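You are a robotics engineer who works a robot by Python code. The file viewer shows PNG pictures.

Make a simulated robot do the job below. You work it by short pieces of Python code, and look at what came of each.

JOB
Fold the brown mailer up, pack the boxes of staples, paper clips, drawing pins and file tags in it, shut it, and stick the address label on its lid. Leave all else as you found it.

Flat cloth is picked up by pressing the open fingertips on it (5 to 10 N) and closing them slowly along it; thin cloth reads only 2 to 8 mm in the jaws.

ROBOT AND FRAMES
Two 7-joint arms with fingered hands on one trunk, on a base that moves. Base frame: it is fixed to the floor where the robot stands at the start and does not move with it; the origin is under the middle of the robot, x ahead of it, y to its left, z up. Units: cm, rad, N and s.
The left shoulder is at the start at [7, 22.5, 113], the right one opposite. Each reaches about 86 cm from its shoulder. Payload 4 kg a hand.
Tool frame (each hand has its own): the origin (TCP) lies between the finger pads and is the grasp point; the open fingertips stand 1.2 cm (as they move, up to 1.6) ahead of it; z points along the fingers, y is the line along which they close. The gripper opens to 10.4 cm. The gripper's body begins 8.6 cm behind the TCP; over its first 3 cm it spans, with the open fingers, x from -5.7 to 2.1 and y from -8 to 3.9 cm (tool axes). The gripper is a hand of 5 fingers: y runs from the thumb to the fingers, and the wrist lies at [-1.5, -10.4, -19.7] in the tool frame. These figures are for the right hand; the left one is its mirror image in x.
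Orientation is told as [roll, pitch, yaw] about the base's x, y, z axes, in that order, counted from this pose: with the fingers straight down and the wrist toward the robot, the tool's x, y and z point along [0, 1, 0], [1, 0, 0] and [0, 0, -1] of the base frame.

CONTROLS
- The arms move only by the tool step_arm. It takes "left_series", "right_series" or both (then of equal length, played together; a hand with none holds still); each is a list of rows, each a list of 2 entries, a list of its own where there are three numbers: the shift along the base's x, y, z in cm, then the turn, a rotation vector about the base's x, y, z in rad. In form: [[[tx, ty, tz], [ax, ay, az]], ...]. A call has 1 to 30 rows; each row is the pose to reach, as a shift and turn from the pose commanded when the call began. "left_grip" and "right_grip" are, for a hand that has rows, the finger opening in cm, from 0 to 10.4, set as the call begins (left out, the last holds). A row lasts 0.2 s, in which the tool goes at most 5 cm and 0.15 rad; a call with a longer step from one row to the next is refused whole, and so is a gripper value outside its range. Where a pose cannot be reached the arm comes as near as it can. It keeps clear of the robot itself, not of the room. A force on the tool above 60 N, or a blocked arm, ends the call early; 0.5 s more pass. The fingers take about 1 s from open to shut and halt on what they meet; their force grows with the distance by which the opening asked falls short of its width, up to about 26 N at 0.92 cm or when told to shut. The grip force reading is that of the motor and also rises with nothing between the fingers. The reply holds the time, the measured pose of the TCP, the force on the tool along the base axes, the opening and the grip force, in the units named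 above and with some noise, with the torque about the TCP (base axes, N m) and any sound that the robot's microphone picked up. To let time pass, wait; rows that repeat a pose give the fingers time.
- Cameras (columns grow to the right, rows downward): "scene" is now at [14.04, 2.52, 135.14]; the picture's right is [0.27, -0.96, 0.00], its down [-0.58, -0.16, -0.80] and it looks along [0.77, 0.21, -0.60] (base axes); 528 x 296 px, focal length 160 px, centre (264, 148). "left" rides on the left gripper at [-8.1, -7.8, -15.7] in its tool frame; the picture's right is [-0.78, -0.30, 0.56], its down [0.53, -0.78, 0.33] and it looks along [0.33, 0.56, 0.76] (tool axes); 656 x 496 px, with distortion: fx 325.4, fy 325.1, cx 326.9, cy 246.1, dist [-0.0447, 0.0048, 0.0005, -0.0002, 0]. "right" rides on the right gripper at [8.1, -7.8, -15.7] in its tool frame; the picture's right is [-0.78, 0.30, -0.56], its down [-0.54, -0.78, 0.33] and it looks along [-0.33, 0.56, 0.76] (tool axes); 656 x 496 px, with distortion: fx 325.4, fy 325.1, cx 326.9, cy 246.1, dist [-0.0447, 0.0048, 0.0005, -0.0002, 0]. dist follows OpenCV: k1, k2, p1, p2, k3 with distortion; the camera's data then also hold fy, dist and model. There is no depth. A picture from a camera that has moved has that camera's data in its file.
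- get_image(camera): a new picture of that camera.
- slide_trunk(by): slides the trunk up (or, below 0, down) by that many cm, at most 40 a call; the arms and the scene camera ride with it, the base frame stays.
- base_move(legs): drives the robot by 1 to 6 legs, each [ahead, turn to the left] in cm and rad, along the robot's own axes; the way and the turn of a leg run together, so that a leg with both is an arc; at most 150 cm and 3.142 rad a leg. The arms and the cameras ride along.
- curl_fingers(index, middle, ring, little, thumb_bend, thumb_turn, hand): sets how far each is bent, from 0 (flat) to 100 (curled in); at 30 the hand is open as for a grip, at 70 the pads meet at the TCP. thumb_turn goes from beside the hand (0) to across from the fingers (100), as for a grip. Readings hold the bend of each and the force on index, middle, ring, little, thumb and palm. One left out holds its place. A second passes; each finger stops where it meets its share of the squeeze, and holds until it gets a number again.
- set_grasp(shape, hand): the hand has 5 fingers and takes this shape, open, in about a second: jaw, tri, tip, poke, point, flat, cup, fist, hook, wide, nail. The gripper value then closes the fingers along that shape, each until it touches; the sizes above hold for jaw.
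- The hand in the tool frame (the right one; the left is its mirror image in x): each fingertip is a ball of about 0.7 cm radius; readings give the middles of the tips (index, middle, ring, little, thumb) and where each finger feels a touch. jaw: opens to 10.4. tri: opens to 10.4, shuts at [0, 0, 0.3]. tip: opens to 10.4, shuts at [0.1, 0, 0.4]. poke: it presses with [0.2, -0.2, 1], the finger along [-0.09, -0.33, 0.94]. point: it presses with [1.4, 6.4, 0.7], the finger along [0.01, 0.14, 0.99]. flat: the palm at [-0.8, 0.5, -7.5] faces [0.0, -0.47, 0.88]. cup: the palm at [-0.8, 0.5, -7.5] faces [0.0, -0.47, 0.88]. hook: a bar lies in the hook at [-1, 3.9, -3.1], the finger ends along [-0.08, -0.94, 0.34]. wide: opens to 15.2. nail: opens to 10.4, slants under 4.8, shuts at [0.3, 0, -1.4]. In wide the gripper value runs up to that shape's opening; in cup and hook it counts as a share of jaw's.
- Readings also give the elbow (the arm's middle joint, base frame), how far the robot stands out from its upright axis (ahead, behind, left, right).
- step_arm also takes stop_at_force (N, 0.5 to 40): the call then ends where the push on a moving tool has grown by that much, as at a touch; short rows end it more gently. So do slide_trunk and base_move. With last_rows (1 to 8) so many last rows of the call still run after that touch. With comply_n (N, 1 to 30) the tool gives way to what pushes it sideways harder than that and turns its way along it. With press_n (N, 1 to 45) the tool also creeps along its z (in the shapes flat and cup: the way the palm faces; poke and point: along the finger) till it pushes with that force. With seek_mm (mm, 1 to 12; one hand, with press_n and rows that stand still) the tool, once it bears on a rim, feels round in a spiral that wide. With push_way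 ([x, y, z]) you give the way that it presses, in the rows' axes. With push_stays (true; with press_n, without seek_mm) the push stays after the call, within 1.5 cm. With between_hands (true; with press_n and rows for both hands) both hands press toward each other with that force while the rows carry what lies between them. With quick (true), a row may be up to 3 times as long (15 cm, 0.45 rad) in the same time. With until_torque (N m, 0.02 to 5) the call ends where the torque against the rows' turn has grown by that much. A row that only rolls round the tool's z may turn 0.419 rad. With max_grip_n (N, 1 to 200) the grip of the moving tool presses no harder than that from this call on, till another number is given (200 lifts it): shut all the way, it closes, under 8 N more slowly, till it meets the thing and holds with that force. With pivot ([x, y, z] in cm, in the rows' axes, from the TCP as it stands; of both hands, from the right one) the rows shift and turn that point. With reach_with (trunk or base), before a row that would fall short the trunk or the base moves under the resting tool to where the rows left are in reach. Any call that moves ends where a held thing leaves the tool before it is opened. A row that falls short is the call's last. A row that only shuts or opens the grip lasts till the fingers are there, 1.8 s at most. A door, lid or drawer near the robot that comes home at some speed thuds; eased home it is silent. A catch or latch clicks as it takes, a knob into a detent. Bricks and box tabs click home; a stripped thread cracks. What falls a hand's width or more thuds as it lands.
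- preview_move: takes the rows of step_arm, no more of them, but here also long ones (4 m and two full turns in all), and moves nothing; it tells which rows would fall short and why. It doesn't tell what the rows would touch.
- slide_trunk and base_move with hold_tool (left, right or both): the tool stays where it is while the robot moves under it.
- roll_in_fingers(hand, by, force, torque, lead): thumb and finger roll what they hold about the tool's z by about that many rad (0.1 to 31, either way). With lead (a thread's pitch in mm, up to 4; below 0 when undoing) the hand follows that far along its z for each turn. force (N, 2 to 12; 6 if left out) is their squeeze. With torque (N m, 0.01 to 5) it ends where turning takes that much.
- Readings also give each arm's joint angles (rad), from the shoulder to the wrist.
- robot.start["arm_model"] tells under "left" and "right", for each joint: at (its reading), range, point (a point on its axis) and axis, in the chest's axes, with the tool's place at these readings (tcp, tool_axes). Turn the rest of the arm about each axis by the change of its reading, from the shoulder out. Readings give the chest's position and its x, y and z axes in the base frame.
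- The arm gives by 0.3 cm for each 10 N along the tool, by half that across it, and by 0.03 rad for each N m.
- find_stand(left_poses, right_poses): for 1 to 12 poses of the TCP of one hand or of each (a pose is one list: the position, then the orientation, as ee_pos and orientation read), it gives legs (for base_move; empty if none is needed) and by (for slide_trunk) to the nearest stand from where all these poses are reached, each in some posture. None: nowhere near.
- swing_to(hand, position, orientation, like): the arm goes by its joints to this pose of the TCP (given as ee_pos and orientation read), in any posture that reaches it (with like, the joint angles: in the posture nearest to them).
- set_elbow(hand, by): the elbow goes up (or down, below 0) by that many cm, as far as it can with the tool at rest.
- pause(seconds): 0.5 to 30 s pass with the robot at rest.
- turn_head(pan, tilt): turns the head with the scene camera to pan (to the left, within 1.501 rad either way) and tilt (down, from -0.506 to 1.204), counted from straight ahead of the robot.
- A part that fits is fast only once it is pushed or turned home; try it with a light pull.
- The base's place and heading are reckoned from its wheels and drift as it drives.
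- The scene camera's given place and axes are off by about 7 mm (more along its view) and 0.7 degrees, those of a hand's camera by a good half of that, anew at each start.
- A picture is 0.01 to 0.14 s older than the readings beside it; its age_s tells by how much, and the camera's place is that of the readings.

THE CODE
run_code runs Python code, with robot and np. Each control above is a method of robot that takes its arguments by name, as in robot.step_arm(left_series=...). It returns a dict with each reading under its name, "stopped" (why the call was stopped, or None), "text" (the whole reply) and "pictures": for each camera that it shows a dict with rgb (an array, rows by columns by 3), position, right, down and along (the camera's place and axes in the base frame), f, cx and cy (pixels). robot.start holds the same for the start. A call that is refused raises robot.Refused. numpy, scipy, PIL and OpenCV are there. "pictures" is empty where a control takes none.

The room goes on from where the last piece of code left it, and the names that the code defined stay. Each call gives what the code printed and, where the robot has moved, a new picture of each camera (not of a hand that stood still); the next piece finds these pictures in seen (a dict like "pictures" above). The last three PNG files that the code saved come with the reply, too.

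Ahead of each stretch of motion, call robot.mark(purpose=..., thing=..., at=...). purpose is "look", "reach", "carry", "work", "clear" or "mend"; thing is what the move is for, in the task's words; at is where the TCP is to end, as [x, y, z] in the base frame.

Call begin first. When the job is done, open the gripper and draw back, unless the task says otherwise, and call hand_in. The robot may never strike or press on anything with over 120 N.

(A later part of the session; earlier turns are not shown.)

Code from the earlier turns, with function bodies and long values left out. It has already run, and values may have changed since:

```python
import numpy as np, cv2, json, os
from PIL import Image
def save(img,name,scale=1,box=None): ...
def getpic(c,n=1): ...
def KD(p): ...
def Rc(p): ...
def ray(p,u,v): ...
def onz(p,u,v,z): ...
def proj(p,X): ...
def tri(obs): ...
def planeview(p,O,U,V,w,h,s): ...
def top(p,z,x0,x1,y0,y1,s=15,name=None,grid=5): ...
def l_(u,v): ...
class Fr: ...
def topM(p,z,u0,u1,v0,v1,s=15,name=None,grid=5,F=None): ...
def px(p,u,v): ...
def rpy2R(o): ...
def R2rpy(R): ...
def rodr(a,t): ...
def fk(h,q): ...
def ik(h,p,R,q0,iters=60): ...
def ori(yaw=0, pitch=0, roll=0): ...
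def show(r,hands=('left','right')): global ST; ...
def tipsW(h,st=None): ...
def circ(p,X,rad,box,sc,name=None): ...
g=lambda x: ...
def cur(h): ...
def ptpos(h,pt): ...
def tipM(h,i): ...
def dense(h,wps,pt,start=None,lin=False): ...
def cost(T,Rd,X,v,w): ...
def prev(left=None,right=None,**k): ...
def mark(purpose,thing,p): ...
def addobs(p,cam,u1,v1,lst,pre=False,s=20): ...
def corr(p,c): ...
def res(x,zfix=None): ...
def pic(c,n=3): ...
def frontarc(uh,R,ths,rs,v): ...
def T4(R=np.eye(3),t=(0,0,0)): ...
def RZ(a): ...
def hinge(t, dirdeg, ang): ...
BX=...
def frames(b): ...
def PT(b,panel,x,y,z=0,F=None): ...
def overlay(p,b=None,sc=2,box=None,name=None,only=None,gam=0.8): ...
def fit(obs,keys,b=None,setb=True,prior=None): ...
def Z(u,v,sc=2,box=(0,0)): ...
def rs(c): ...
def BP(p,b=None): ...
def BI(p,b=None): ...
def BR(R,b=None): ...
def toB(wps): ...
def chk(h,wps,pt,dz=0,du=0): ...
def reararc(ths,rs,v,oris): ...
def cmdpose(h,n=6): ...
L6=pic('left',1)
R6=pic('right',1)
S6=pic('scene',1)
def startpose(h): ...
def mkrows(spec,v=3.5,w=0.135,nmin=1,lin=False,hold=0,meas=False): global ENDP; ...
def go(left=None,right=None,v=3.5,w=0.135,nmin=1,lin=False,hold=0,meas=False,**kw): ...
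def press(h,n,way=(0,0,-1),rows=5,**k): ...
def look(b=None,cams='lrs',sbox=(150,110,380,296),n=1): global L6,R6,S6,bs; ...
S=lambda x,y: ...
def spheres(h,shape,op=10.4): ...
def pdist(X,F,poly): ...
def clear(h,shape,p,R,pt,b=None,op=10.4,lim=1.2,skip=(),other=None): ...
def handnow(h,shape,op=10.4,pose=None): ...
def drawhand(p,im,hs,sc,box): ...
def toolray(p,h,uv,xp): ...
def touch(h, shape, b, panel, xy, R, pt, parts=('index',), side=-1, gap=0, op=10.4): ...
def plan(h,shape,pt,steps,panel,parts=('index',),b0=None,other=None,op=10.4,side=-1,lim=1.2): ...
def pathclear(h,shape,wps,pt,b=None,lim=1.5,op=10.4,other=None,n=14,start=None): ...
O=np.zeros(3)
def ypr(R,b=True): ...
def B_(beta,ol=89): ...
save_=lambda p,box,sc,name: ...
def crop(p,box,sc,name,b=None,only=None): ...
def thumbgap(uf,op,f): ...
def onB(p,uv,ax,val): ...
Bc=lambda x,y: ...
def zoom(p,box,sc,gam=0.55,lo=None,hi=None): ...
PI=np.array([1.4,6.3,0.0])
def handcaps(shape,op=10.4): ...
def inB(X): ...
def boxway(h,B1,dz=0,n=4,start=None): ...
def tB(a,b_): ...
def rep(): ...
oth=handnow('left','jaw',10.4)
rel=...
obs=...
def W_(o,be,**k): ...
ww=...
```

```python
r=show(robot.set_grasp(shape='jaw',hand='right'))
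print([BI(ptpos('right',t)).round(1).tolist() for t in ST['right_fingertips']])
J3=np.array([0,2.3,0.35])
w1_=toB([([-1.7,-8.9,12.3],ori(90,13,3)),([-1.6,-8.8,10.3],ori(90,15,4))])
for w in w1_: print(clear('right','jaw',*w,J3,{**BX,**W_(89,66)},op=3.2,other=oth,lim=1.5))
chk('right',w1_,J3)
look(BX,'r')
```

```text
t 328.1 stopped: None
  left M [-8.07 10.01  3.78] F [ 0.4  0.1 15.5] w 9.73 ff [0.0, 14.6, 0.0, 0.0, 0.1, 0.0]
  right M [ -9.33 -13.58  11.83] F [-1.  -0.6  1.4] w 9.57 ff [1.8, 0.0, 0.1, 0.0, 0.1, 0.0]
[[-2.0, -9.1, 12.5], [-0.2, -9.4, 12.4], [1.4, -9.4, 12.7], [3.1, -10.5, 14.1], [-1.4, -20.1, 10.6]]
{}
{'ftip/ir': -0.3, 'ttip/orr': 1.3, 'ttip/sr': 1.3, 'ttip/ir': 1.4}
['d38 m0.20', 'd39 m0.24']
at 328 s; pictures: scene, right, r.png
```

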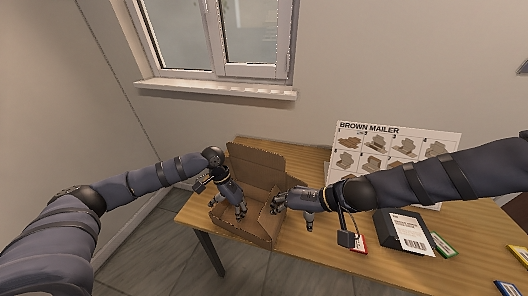

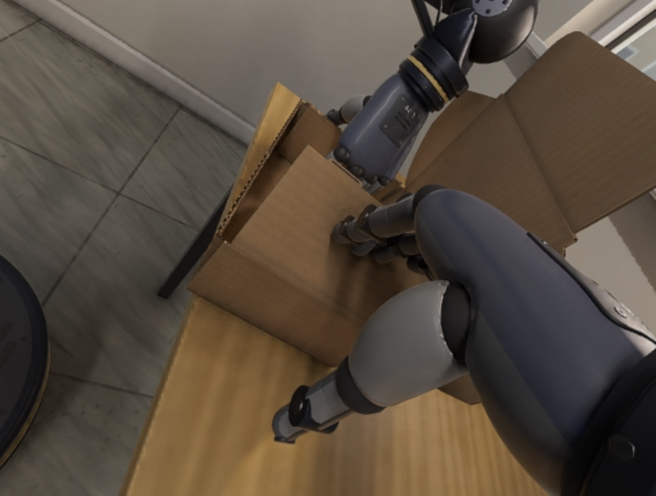

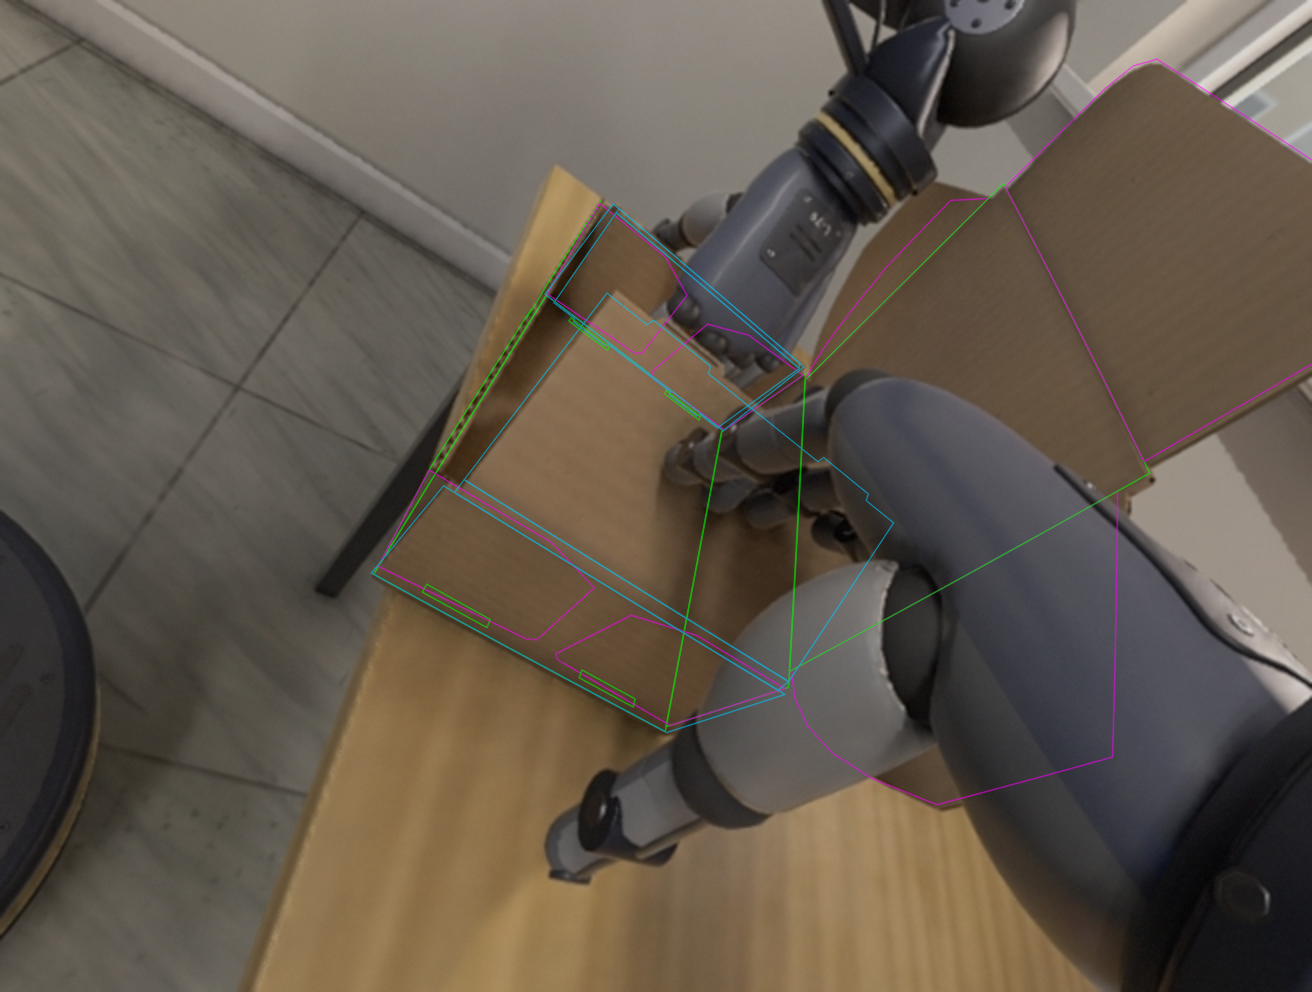

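```python
w1_=toB([([-1.6,-9.0,11.8],ori(90,13,2)),([-1.6,-8.8,10.3],ori(90,15,3))])
mark('work','right inner wall of the mailer',BP([-1.6,-10,2.6]))
r=go(right=(w1_,J3),v=1.6,right_grip=3.2,meas=True)
print(ST['right_fingertips'],[BI(ptpos('right',t)).round(1).tolist() for t in ST['right_fingertips']],[None if t is None else BI(ptpos('right',t)).round(1).tolist() for t in ST['right_touch']])
BX.update(W_(89,70))
look(BX,'lr')
```

```text
t 330.0 stopped: None
  left M [-8.06  9.92  3.75] F [ 0.3 -0.  16.4] w 9.73 ff [0.1, 16.0, 0.1, 0.0, 0.0, 0.0]
  right M [-9.09 -9.89 10.12] F [-0.4  0.1  3.4] w 3.22 ff [0.0, 3.5, 0.1, 0.0, 0.1, 0.0]
  > right joints allow a turn about the tool's z of: [2.618, -2.443]
[[0.54, 2.14, 0.42], [-1.09, 2.27, 0.3], [-2.81, 2.43, -0.04], [-4.31, 2.67, -1.19], [-0.01, -1.98, 0.2]] [[-2.2, -8.9, 10.3], [-0.5, -8.8, 10.4], [1.2, -8.7, 10.6], [2.8, -8.8, 11.7], [-1.6, -13.0, 9.4]] [None, [-0.2, -8.8, 9.5], None, None, None]
at 330 s; pictures: scene, right, l.png, r.png
```

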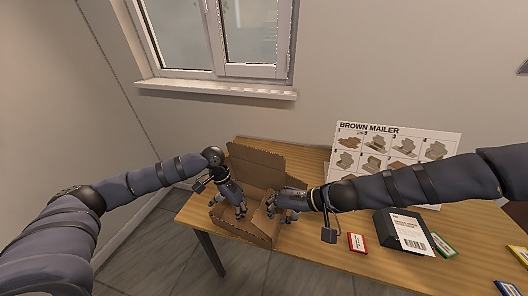

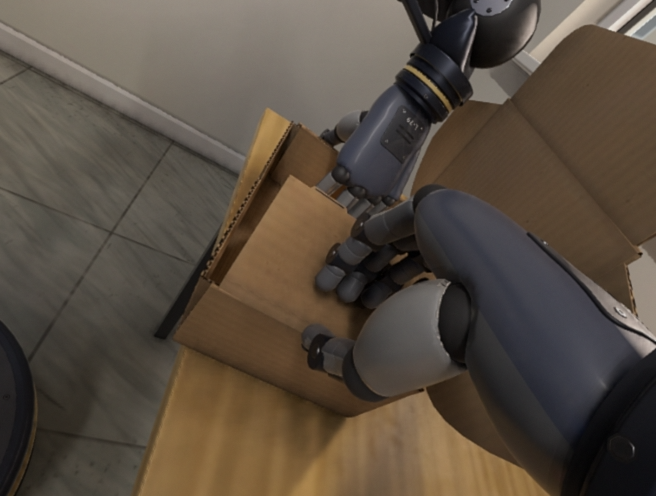

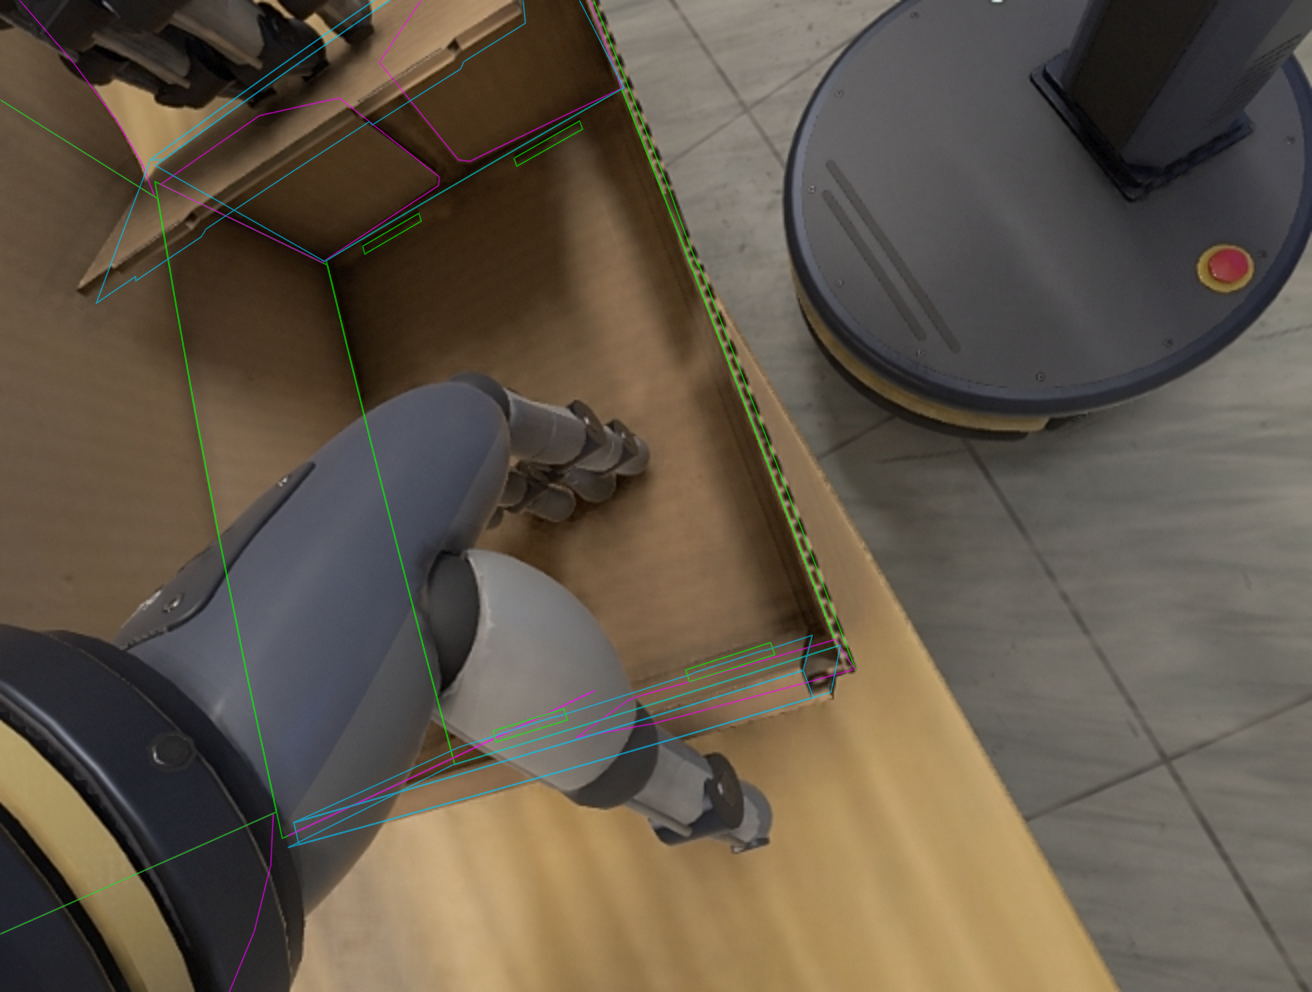

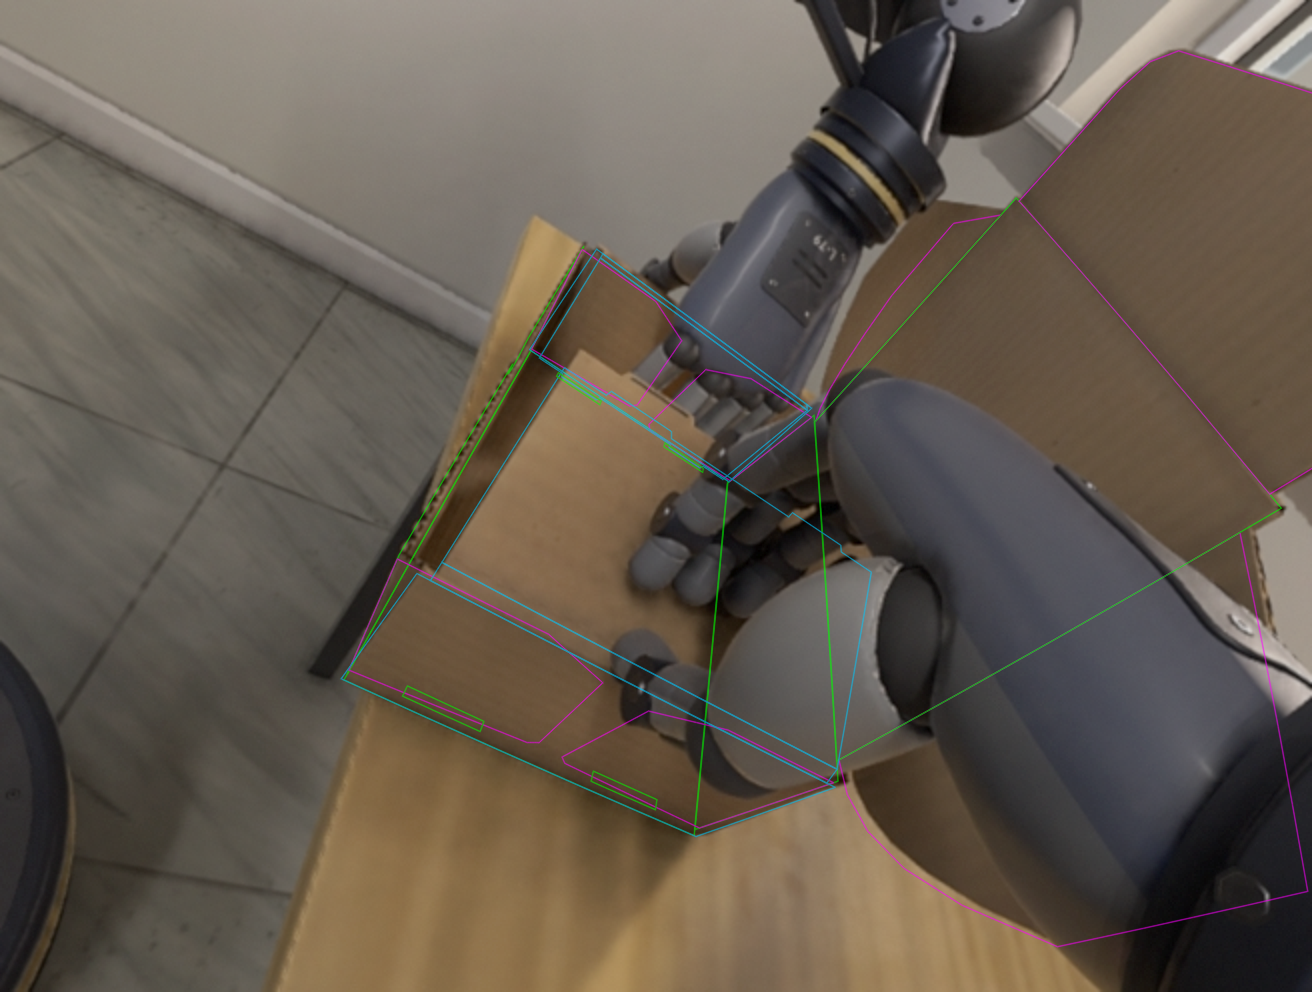

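```python
w2_=toB([([-1.6,-8.65,8.9],ori(90,15,3)),([-1.6,-8.35,7],ori(90,12,3)),([-1.6,-8.25,4.5],ori(90,8,3)),([-1.6,-8.25,2.4],ori(90,4,3))])
chk('right',w2_,J3)
r=go(right=(w2_,J3),v=0.6,stop_at_force=8)
print(ST['right_fingertips'],[BI(ptpos('right',t)).round(1).tolist() for t in ST['right_fingertips']],[None if t is None else BI(ptpos('right',t)).round(1).tolist() for t in ST['right_touch']])
BX.update(W_(89,161))
look(BX,'lr')
```

```text
['d39 m0.27', 'd40 m0.24', 'd41 m0.20', 'd42 m0.16']
t 336.0 stopped: None
  left M [-8.11  9.96  3.76] F [ 0.2  0.8 15.6] w 9.73 ff [0.0, 15.6, 0.1, 0.0, 0.0, 0.0]
  right M [-9.03 -9.39  2.77] F [0.3 0.3 1.4] w 3.19 ff [0.6, 1.1, 0.1, 0.0, 0.1, 0.0]
  > right joints allow a turn about the tool's z of: [2.793, -0.175]
[[0.66, 2.36, 0.39], [-1.1, 2.2, 0.33], [-2.81, 2.43, -0.04], [-4.31, 2.67, -1.19], [-0.04, -2.41, 0.24]] [[-2.3, -8.2, 2.6], [-0.6, -8.4, 2.5], [1.2, -8.2, 2.8], [2.7, -8.0, 3.9], [-1.6, -13.0, 2.4]] [[-2.3, -8.8, 2.3], [-0.6, -8.9, 2.4], None, None, None]
at 336 s; pictures: scene, right, l.png, r.png
```

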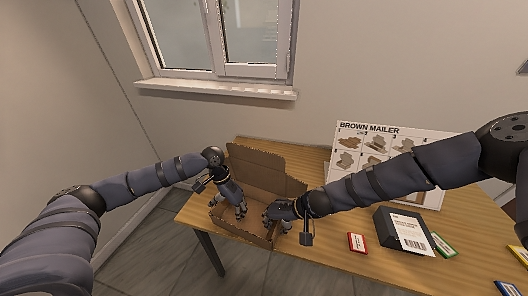

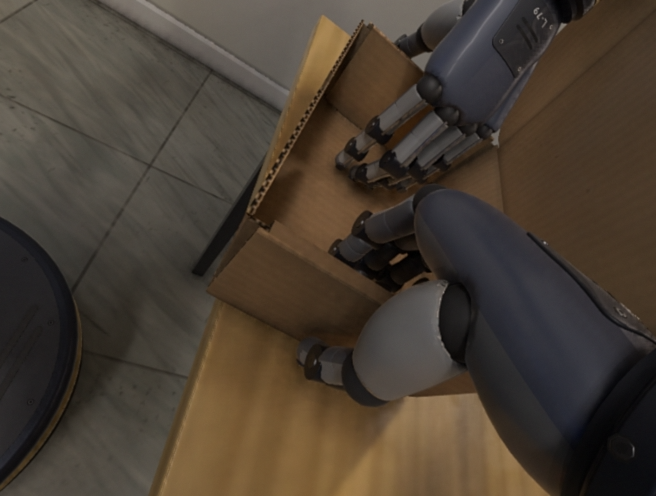

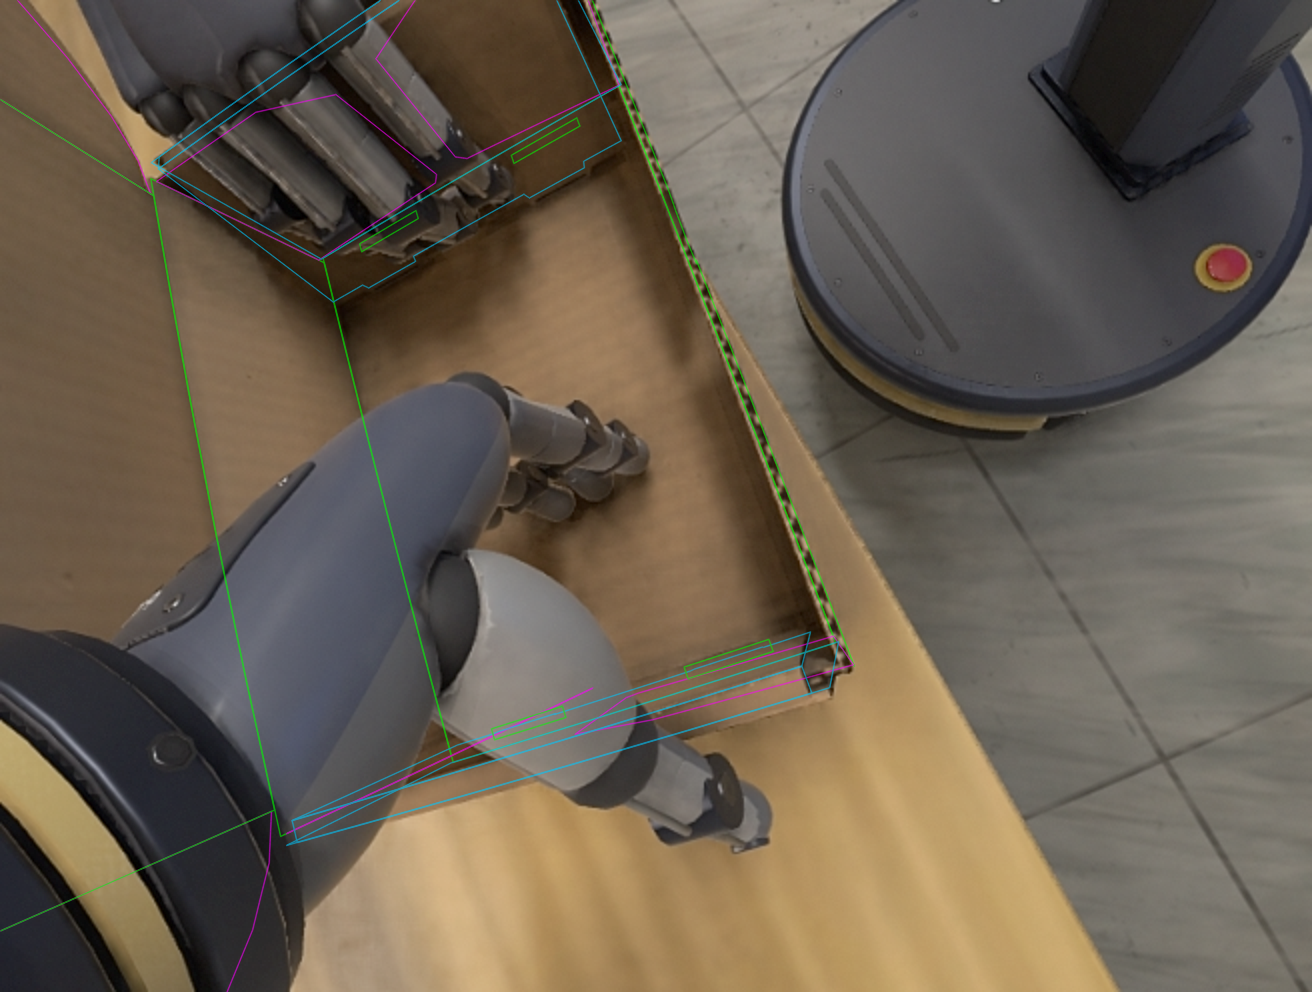

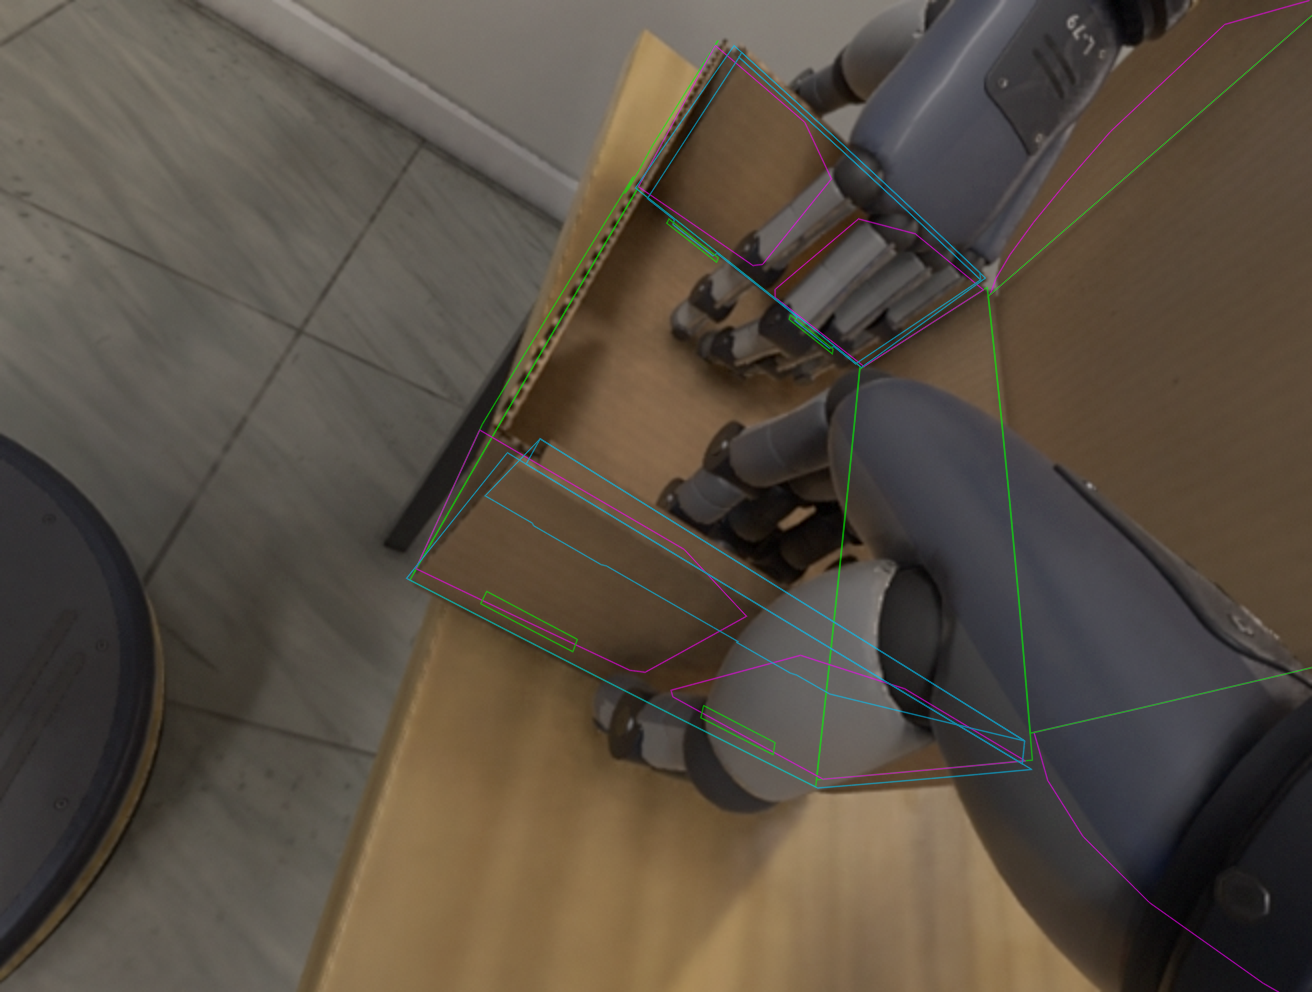

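```python
print(ST['right_bend'])
tb=ST['right_bend'][4]
r=show(robot.curl_fingers(index=80,middle=80,ring=80,little=66,thumb_bend=tb+5,hand='right'))
print(ST['right_bend'],ST['right_fingertips'],[BI(ptpos('right',t)).round(1).tolist() for t in ST['right_fingertips']],[None if t is None else BI(ptpos('right',t)).round(1).tolist() for t in ST['right_touch']])
BX.update(W_(90,180))
look(BX,'lr')
```

```text
[58.0, 58.0, 58.0, 57.0, 58.0, 100.0]
t 339.7 stopped: None
  left M [-8.11  9.96  3.72] F [ 0.6 -0.7 14.4] w 9.68 ff [0.0, 13.8, 0.0, 0.0, 0.2, 0.0]
  right M [-9.02 -9.36  2.62] F [-0.5  1.3  0.9] w 1.97 ff [0.8, 2.9, 7.7, 0.1, 10.6, 0.0]
[63.0, 63.0, 69.0, 66.0, 63.0, 100.0] [[0.72, 1.47, 0.49], [-1.12, 1.55, 0.62], [-2.93, 1.2, -0.27], [-4.32, 1.5, -1.14], [0.02, -1.96, 0.27]] [[-2.4, -9.1, 2.3], [-0.6, -9.0, 2.0], [1.3, -9.4, 2.8], [2.7, -9.1, 3.6], [-1.6, -12.5, 2.2]] [[-2.3, -9.6, 2.0], [-0.5, -9.6, 2.0], [1.2, -9.8, 2.7], None, [-1.6, -11.9, 2.1]]
at 340 s; pictures: scene, right, l.png, r.png
```

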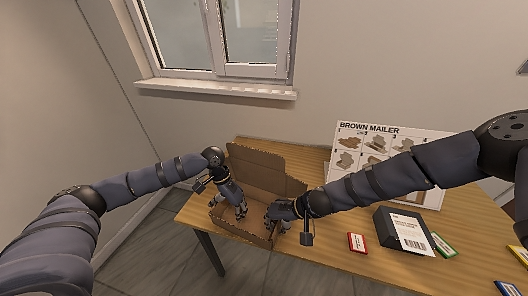

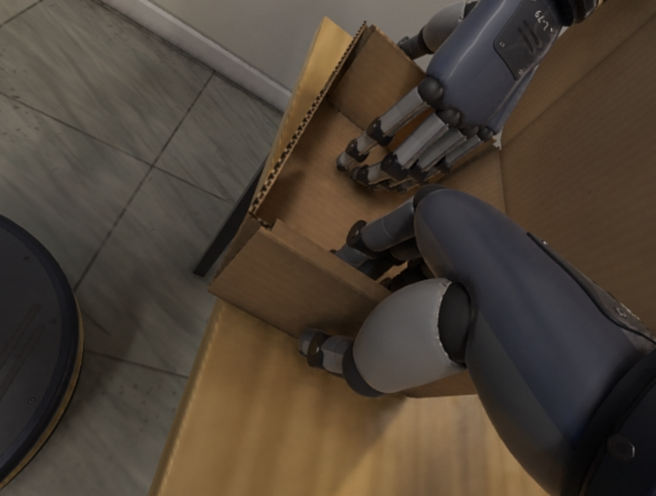

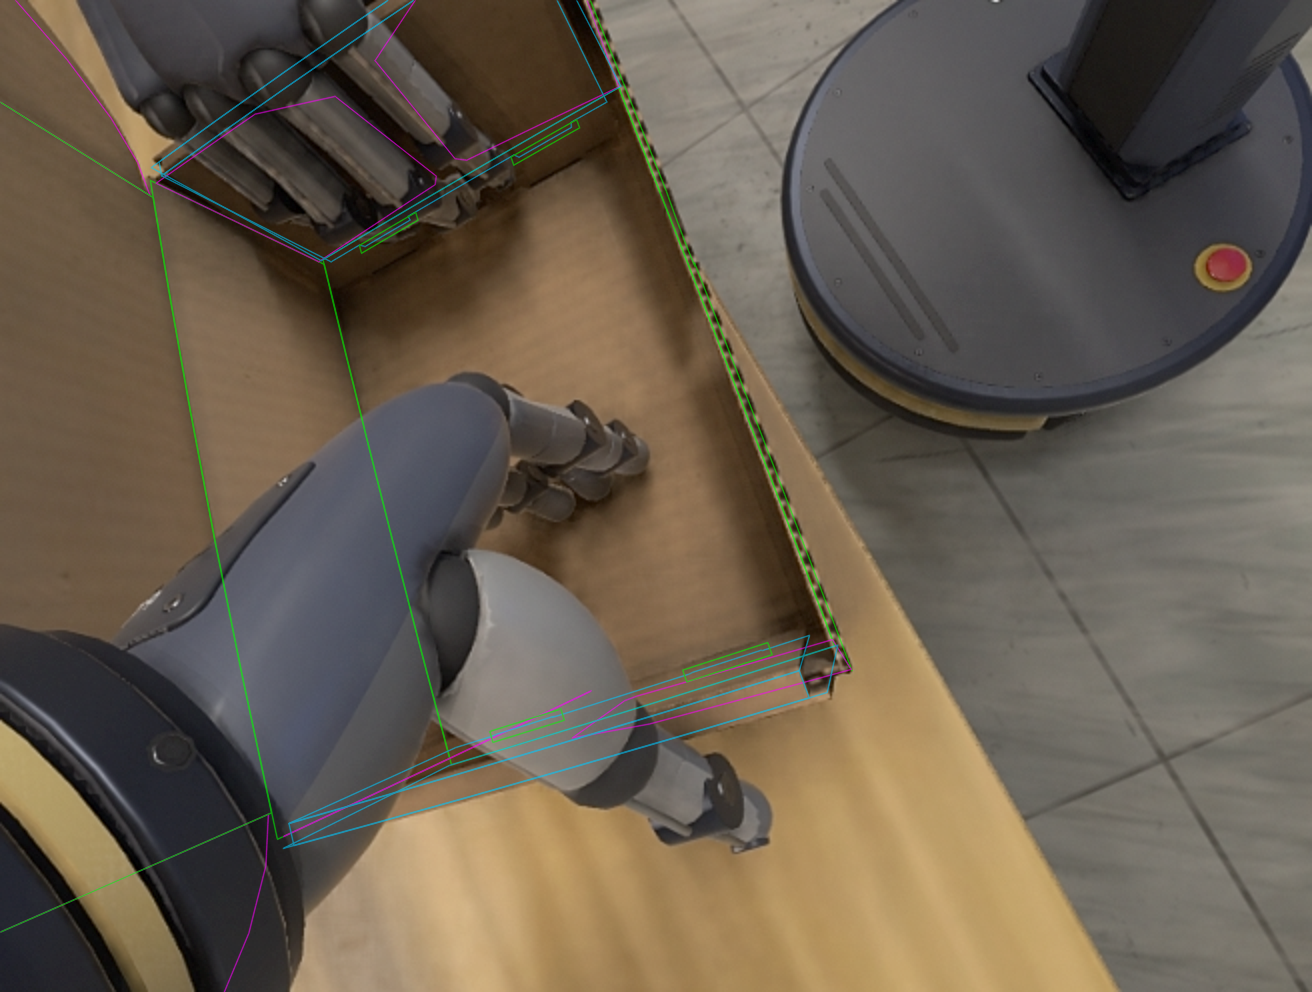

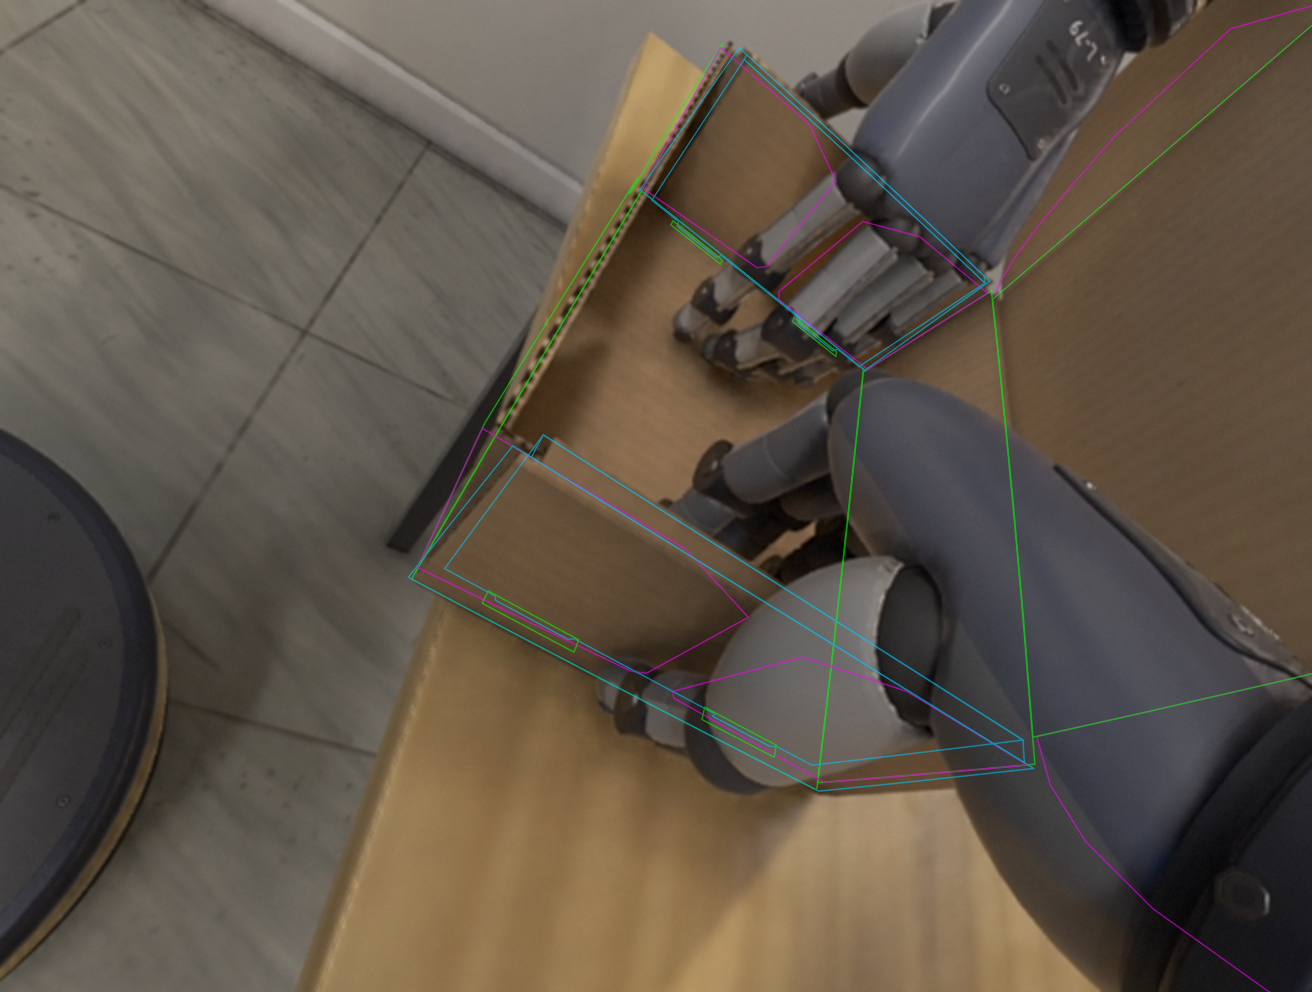

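```python
pR,RR=cur('right');b=BI(pR);print(b,ypr(RR))
r=go(right=(toB([([b[0],b[1]-0.5,b[2]],ori(90,7,3))]),O),nmin=4,meas=True,right_grip=0,max_grip_n=200)
print(ST['right_bend'],ST['right_fingertips'],[BI(ptpos('right',t)).round(1).tolist() for t in ST['right_fingertips']],[None if t is None else BI(ptpos('right',t)).round(1).tolist() for t in ST['right_touch']])
look(BX,'l');Image.fromarray(zoom(R6,(220,190,320,260),12,0.7)).save('b.png')
```

```text
[ -1.631 -10.577   2.621] [90.5  3.3  3. ]
t 343.9 stopped: None
  left M [-7.99  9.94  3.74] F [ 0.3  2.3 18.8] w 9.89 ff [0.1, 15.7, 0.0, 0.0, 2.1, 0.1]
  right M [-9.01 -9.7   2.54] F [-1.  -0.6 -3.4] w 0.72 ff [9.2, 6.2, 1.7, 3.8, 20.8, 0.0]
  > right joints allow a turn about the tool's z of: [2.793, -0.175]
[70.0, 70.0, 70.0, 70.0, 65.0, 100.0] [[0.68, 0.73, 0.23], [-1.1, 0.8, 0.36], [-2.8, 0.91, -0.19], [-4.3, 1.0, -1.2], [0.1, -1.1, 0.18]] [[-2.3, -10.2, 2.4], [-0.5, -10.1, 2.2], [1.2, -10.0, 2.7], [2.8, -10.0, 3.6], [-1.7, -12.0, 2.2]] [[-2.3, -10.6, 2.4], [-0.5, -10.5, 2.2], [1.3, -10.6, 2.5], [2.8, -10.6, 3.6], [-1.7, -11.4, 2.3]]
at 344 s; pictures: scene, right, l.png, b.png
```

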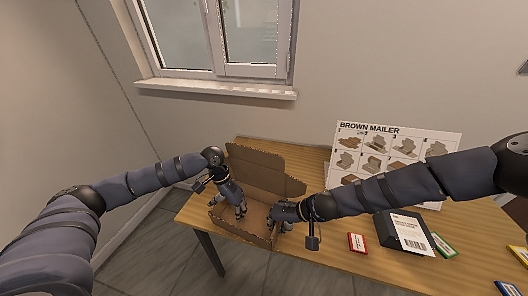

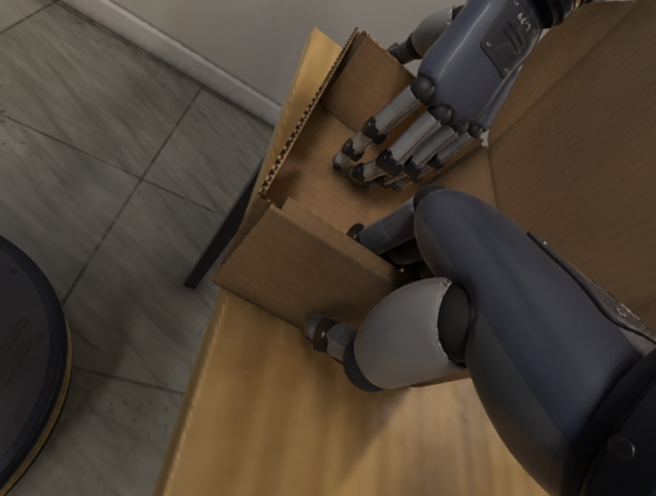

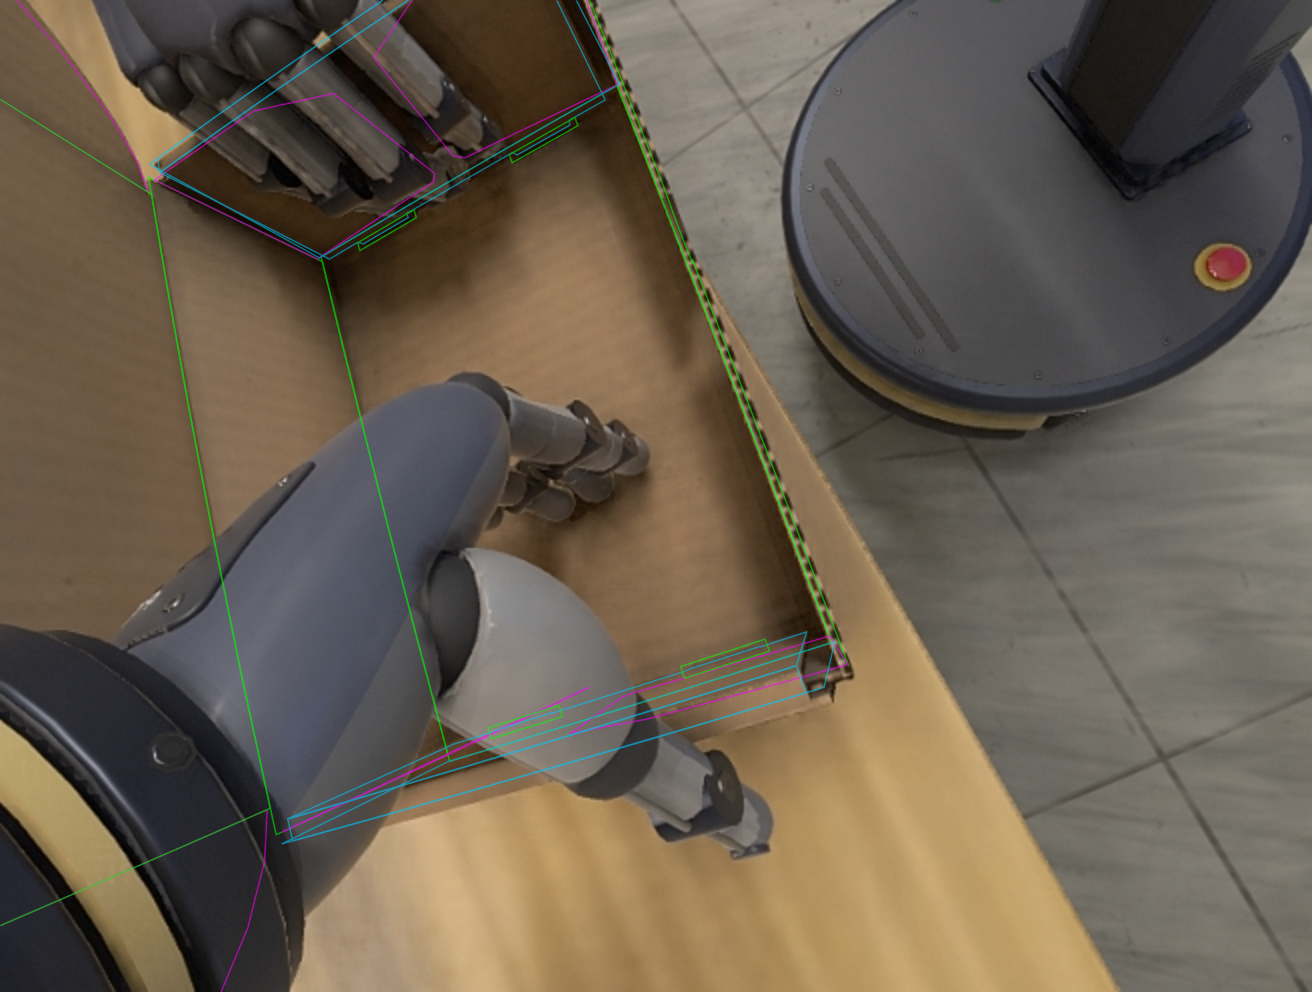

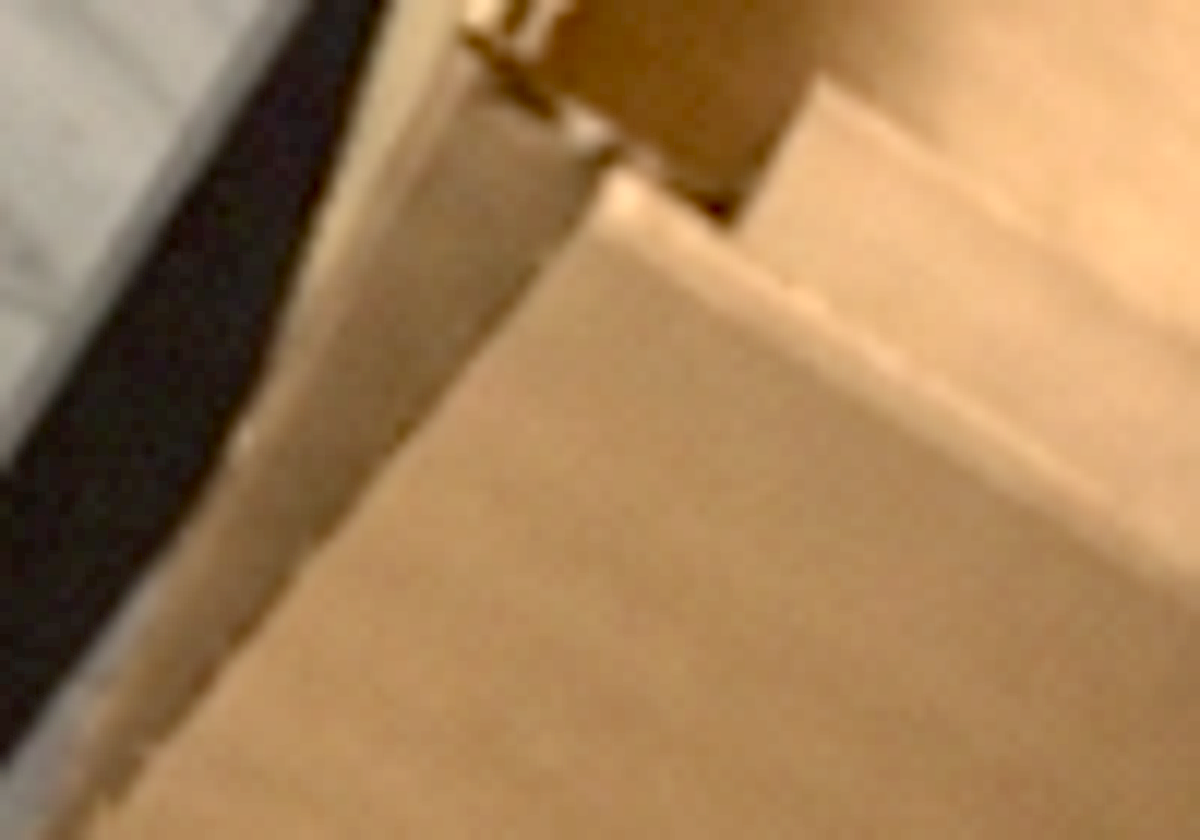

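```python
pR,RR=cur('right');b=BI(pR);print(b,ypr(RR))
w3_=toB([([b[0],b[1]+0.05,b[2]-0.45],ori(90,-9,3))]);chk('right',w3_,O)
r=go(right=(w3_,O),nmin=4,meas=True,right_grip=0,max_grip_n=7)
print(ST['right_bend'],ST['right_fingertips'],[BI(ptpos('right',t)).round(1).tolist() for t in ST['right_fingertips']],[None if t is None else BI(ptpos('right',t)).round(1).tolist() for t in ST['right_touch']])
look(BX,'lr')
```

```text
[ -1.57  -10.907   2.541] [89.8  6.4  2.9]
['d44 m0.02 X2.9']
t 346.1 stopped: None
  left M [-8.    9.91  3.74] F [ 0.4  2.  13.9] w 9.49 ff [0.1, 14.1, 0.0, 0.0, 0.4, 0.1]
  right M [-9.12 -9.68  2.46] F [0.  0.6 2.8] w 0.62 ff [1.4, 5.4, 0.1, 0.0, 6.0, 0.0]
  > right joints allow a turn about the tool's z of: [2.793, -2.618]
[70.0, 70.0, 69.0, 71.0, 66.0, 100.0] [[0.61, 0.82, 0.34], [-1.05, 0.65, 0.28], [-2.8, 0.92, 0.04], [-4.25, 0.68, -1.25], [0.04, -1.41, 0.32]] [[-2.3, -10.1, 2.0], [-0.6, -10.3, 2.0], [1.1, -10.0, 2.1], [2.6, -10.1, 3.4], [-1.7, -12.4, 2.4]] [[-2.3, -10.8, 2.0], [-0.7, -10.8, 1.9], None, None, [-1.7, -11.7, 2.4]]
at 346 s; pictures: scene, right, left, l.png, r.png
```

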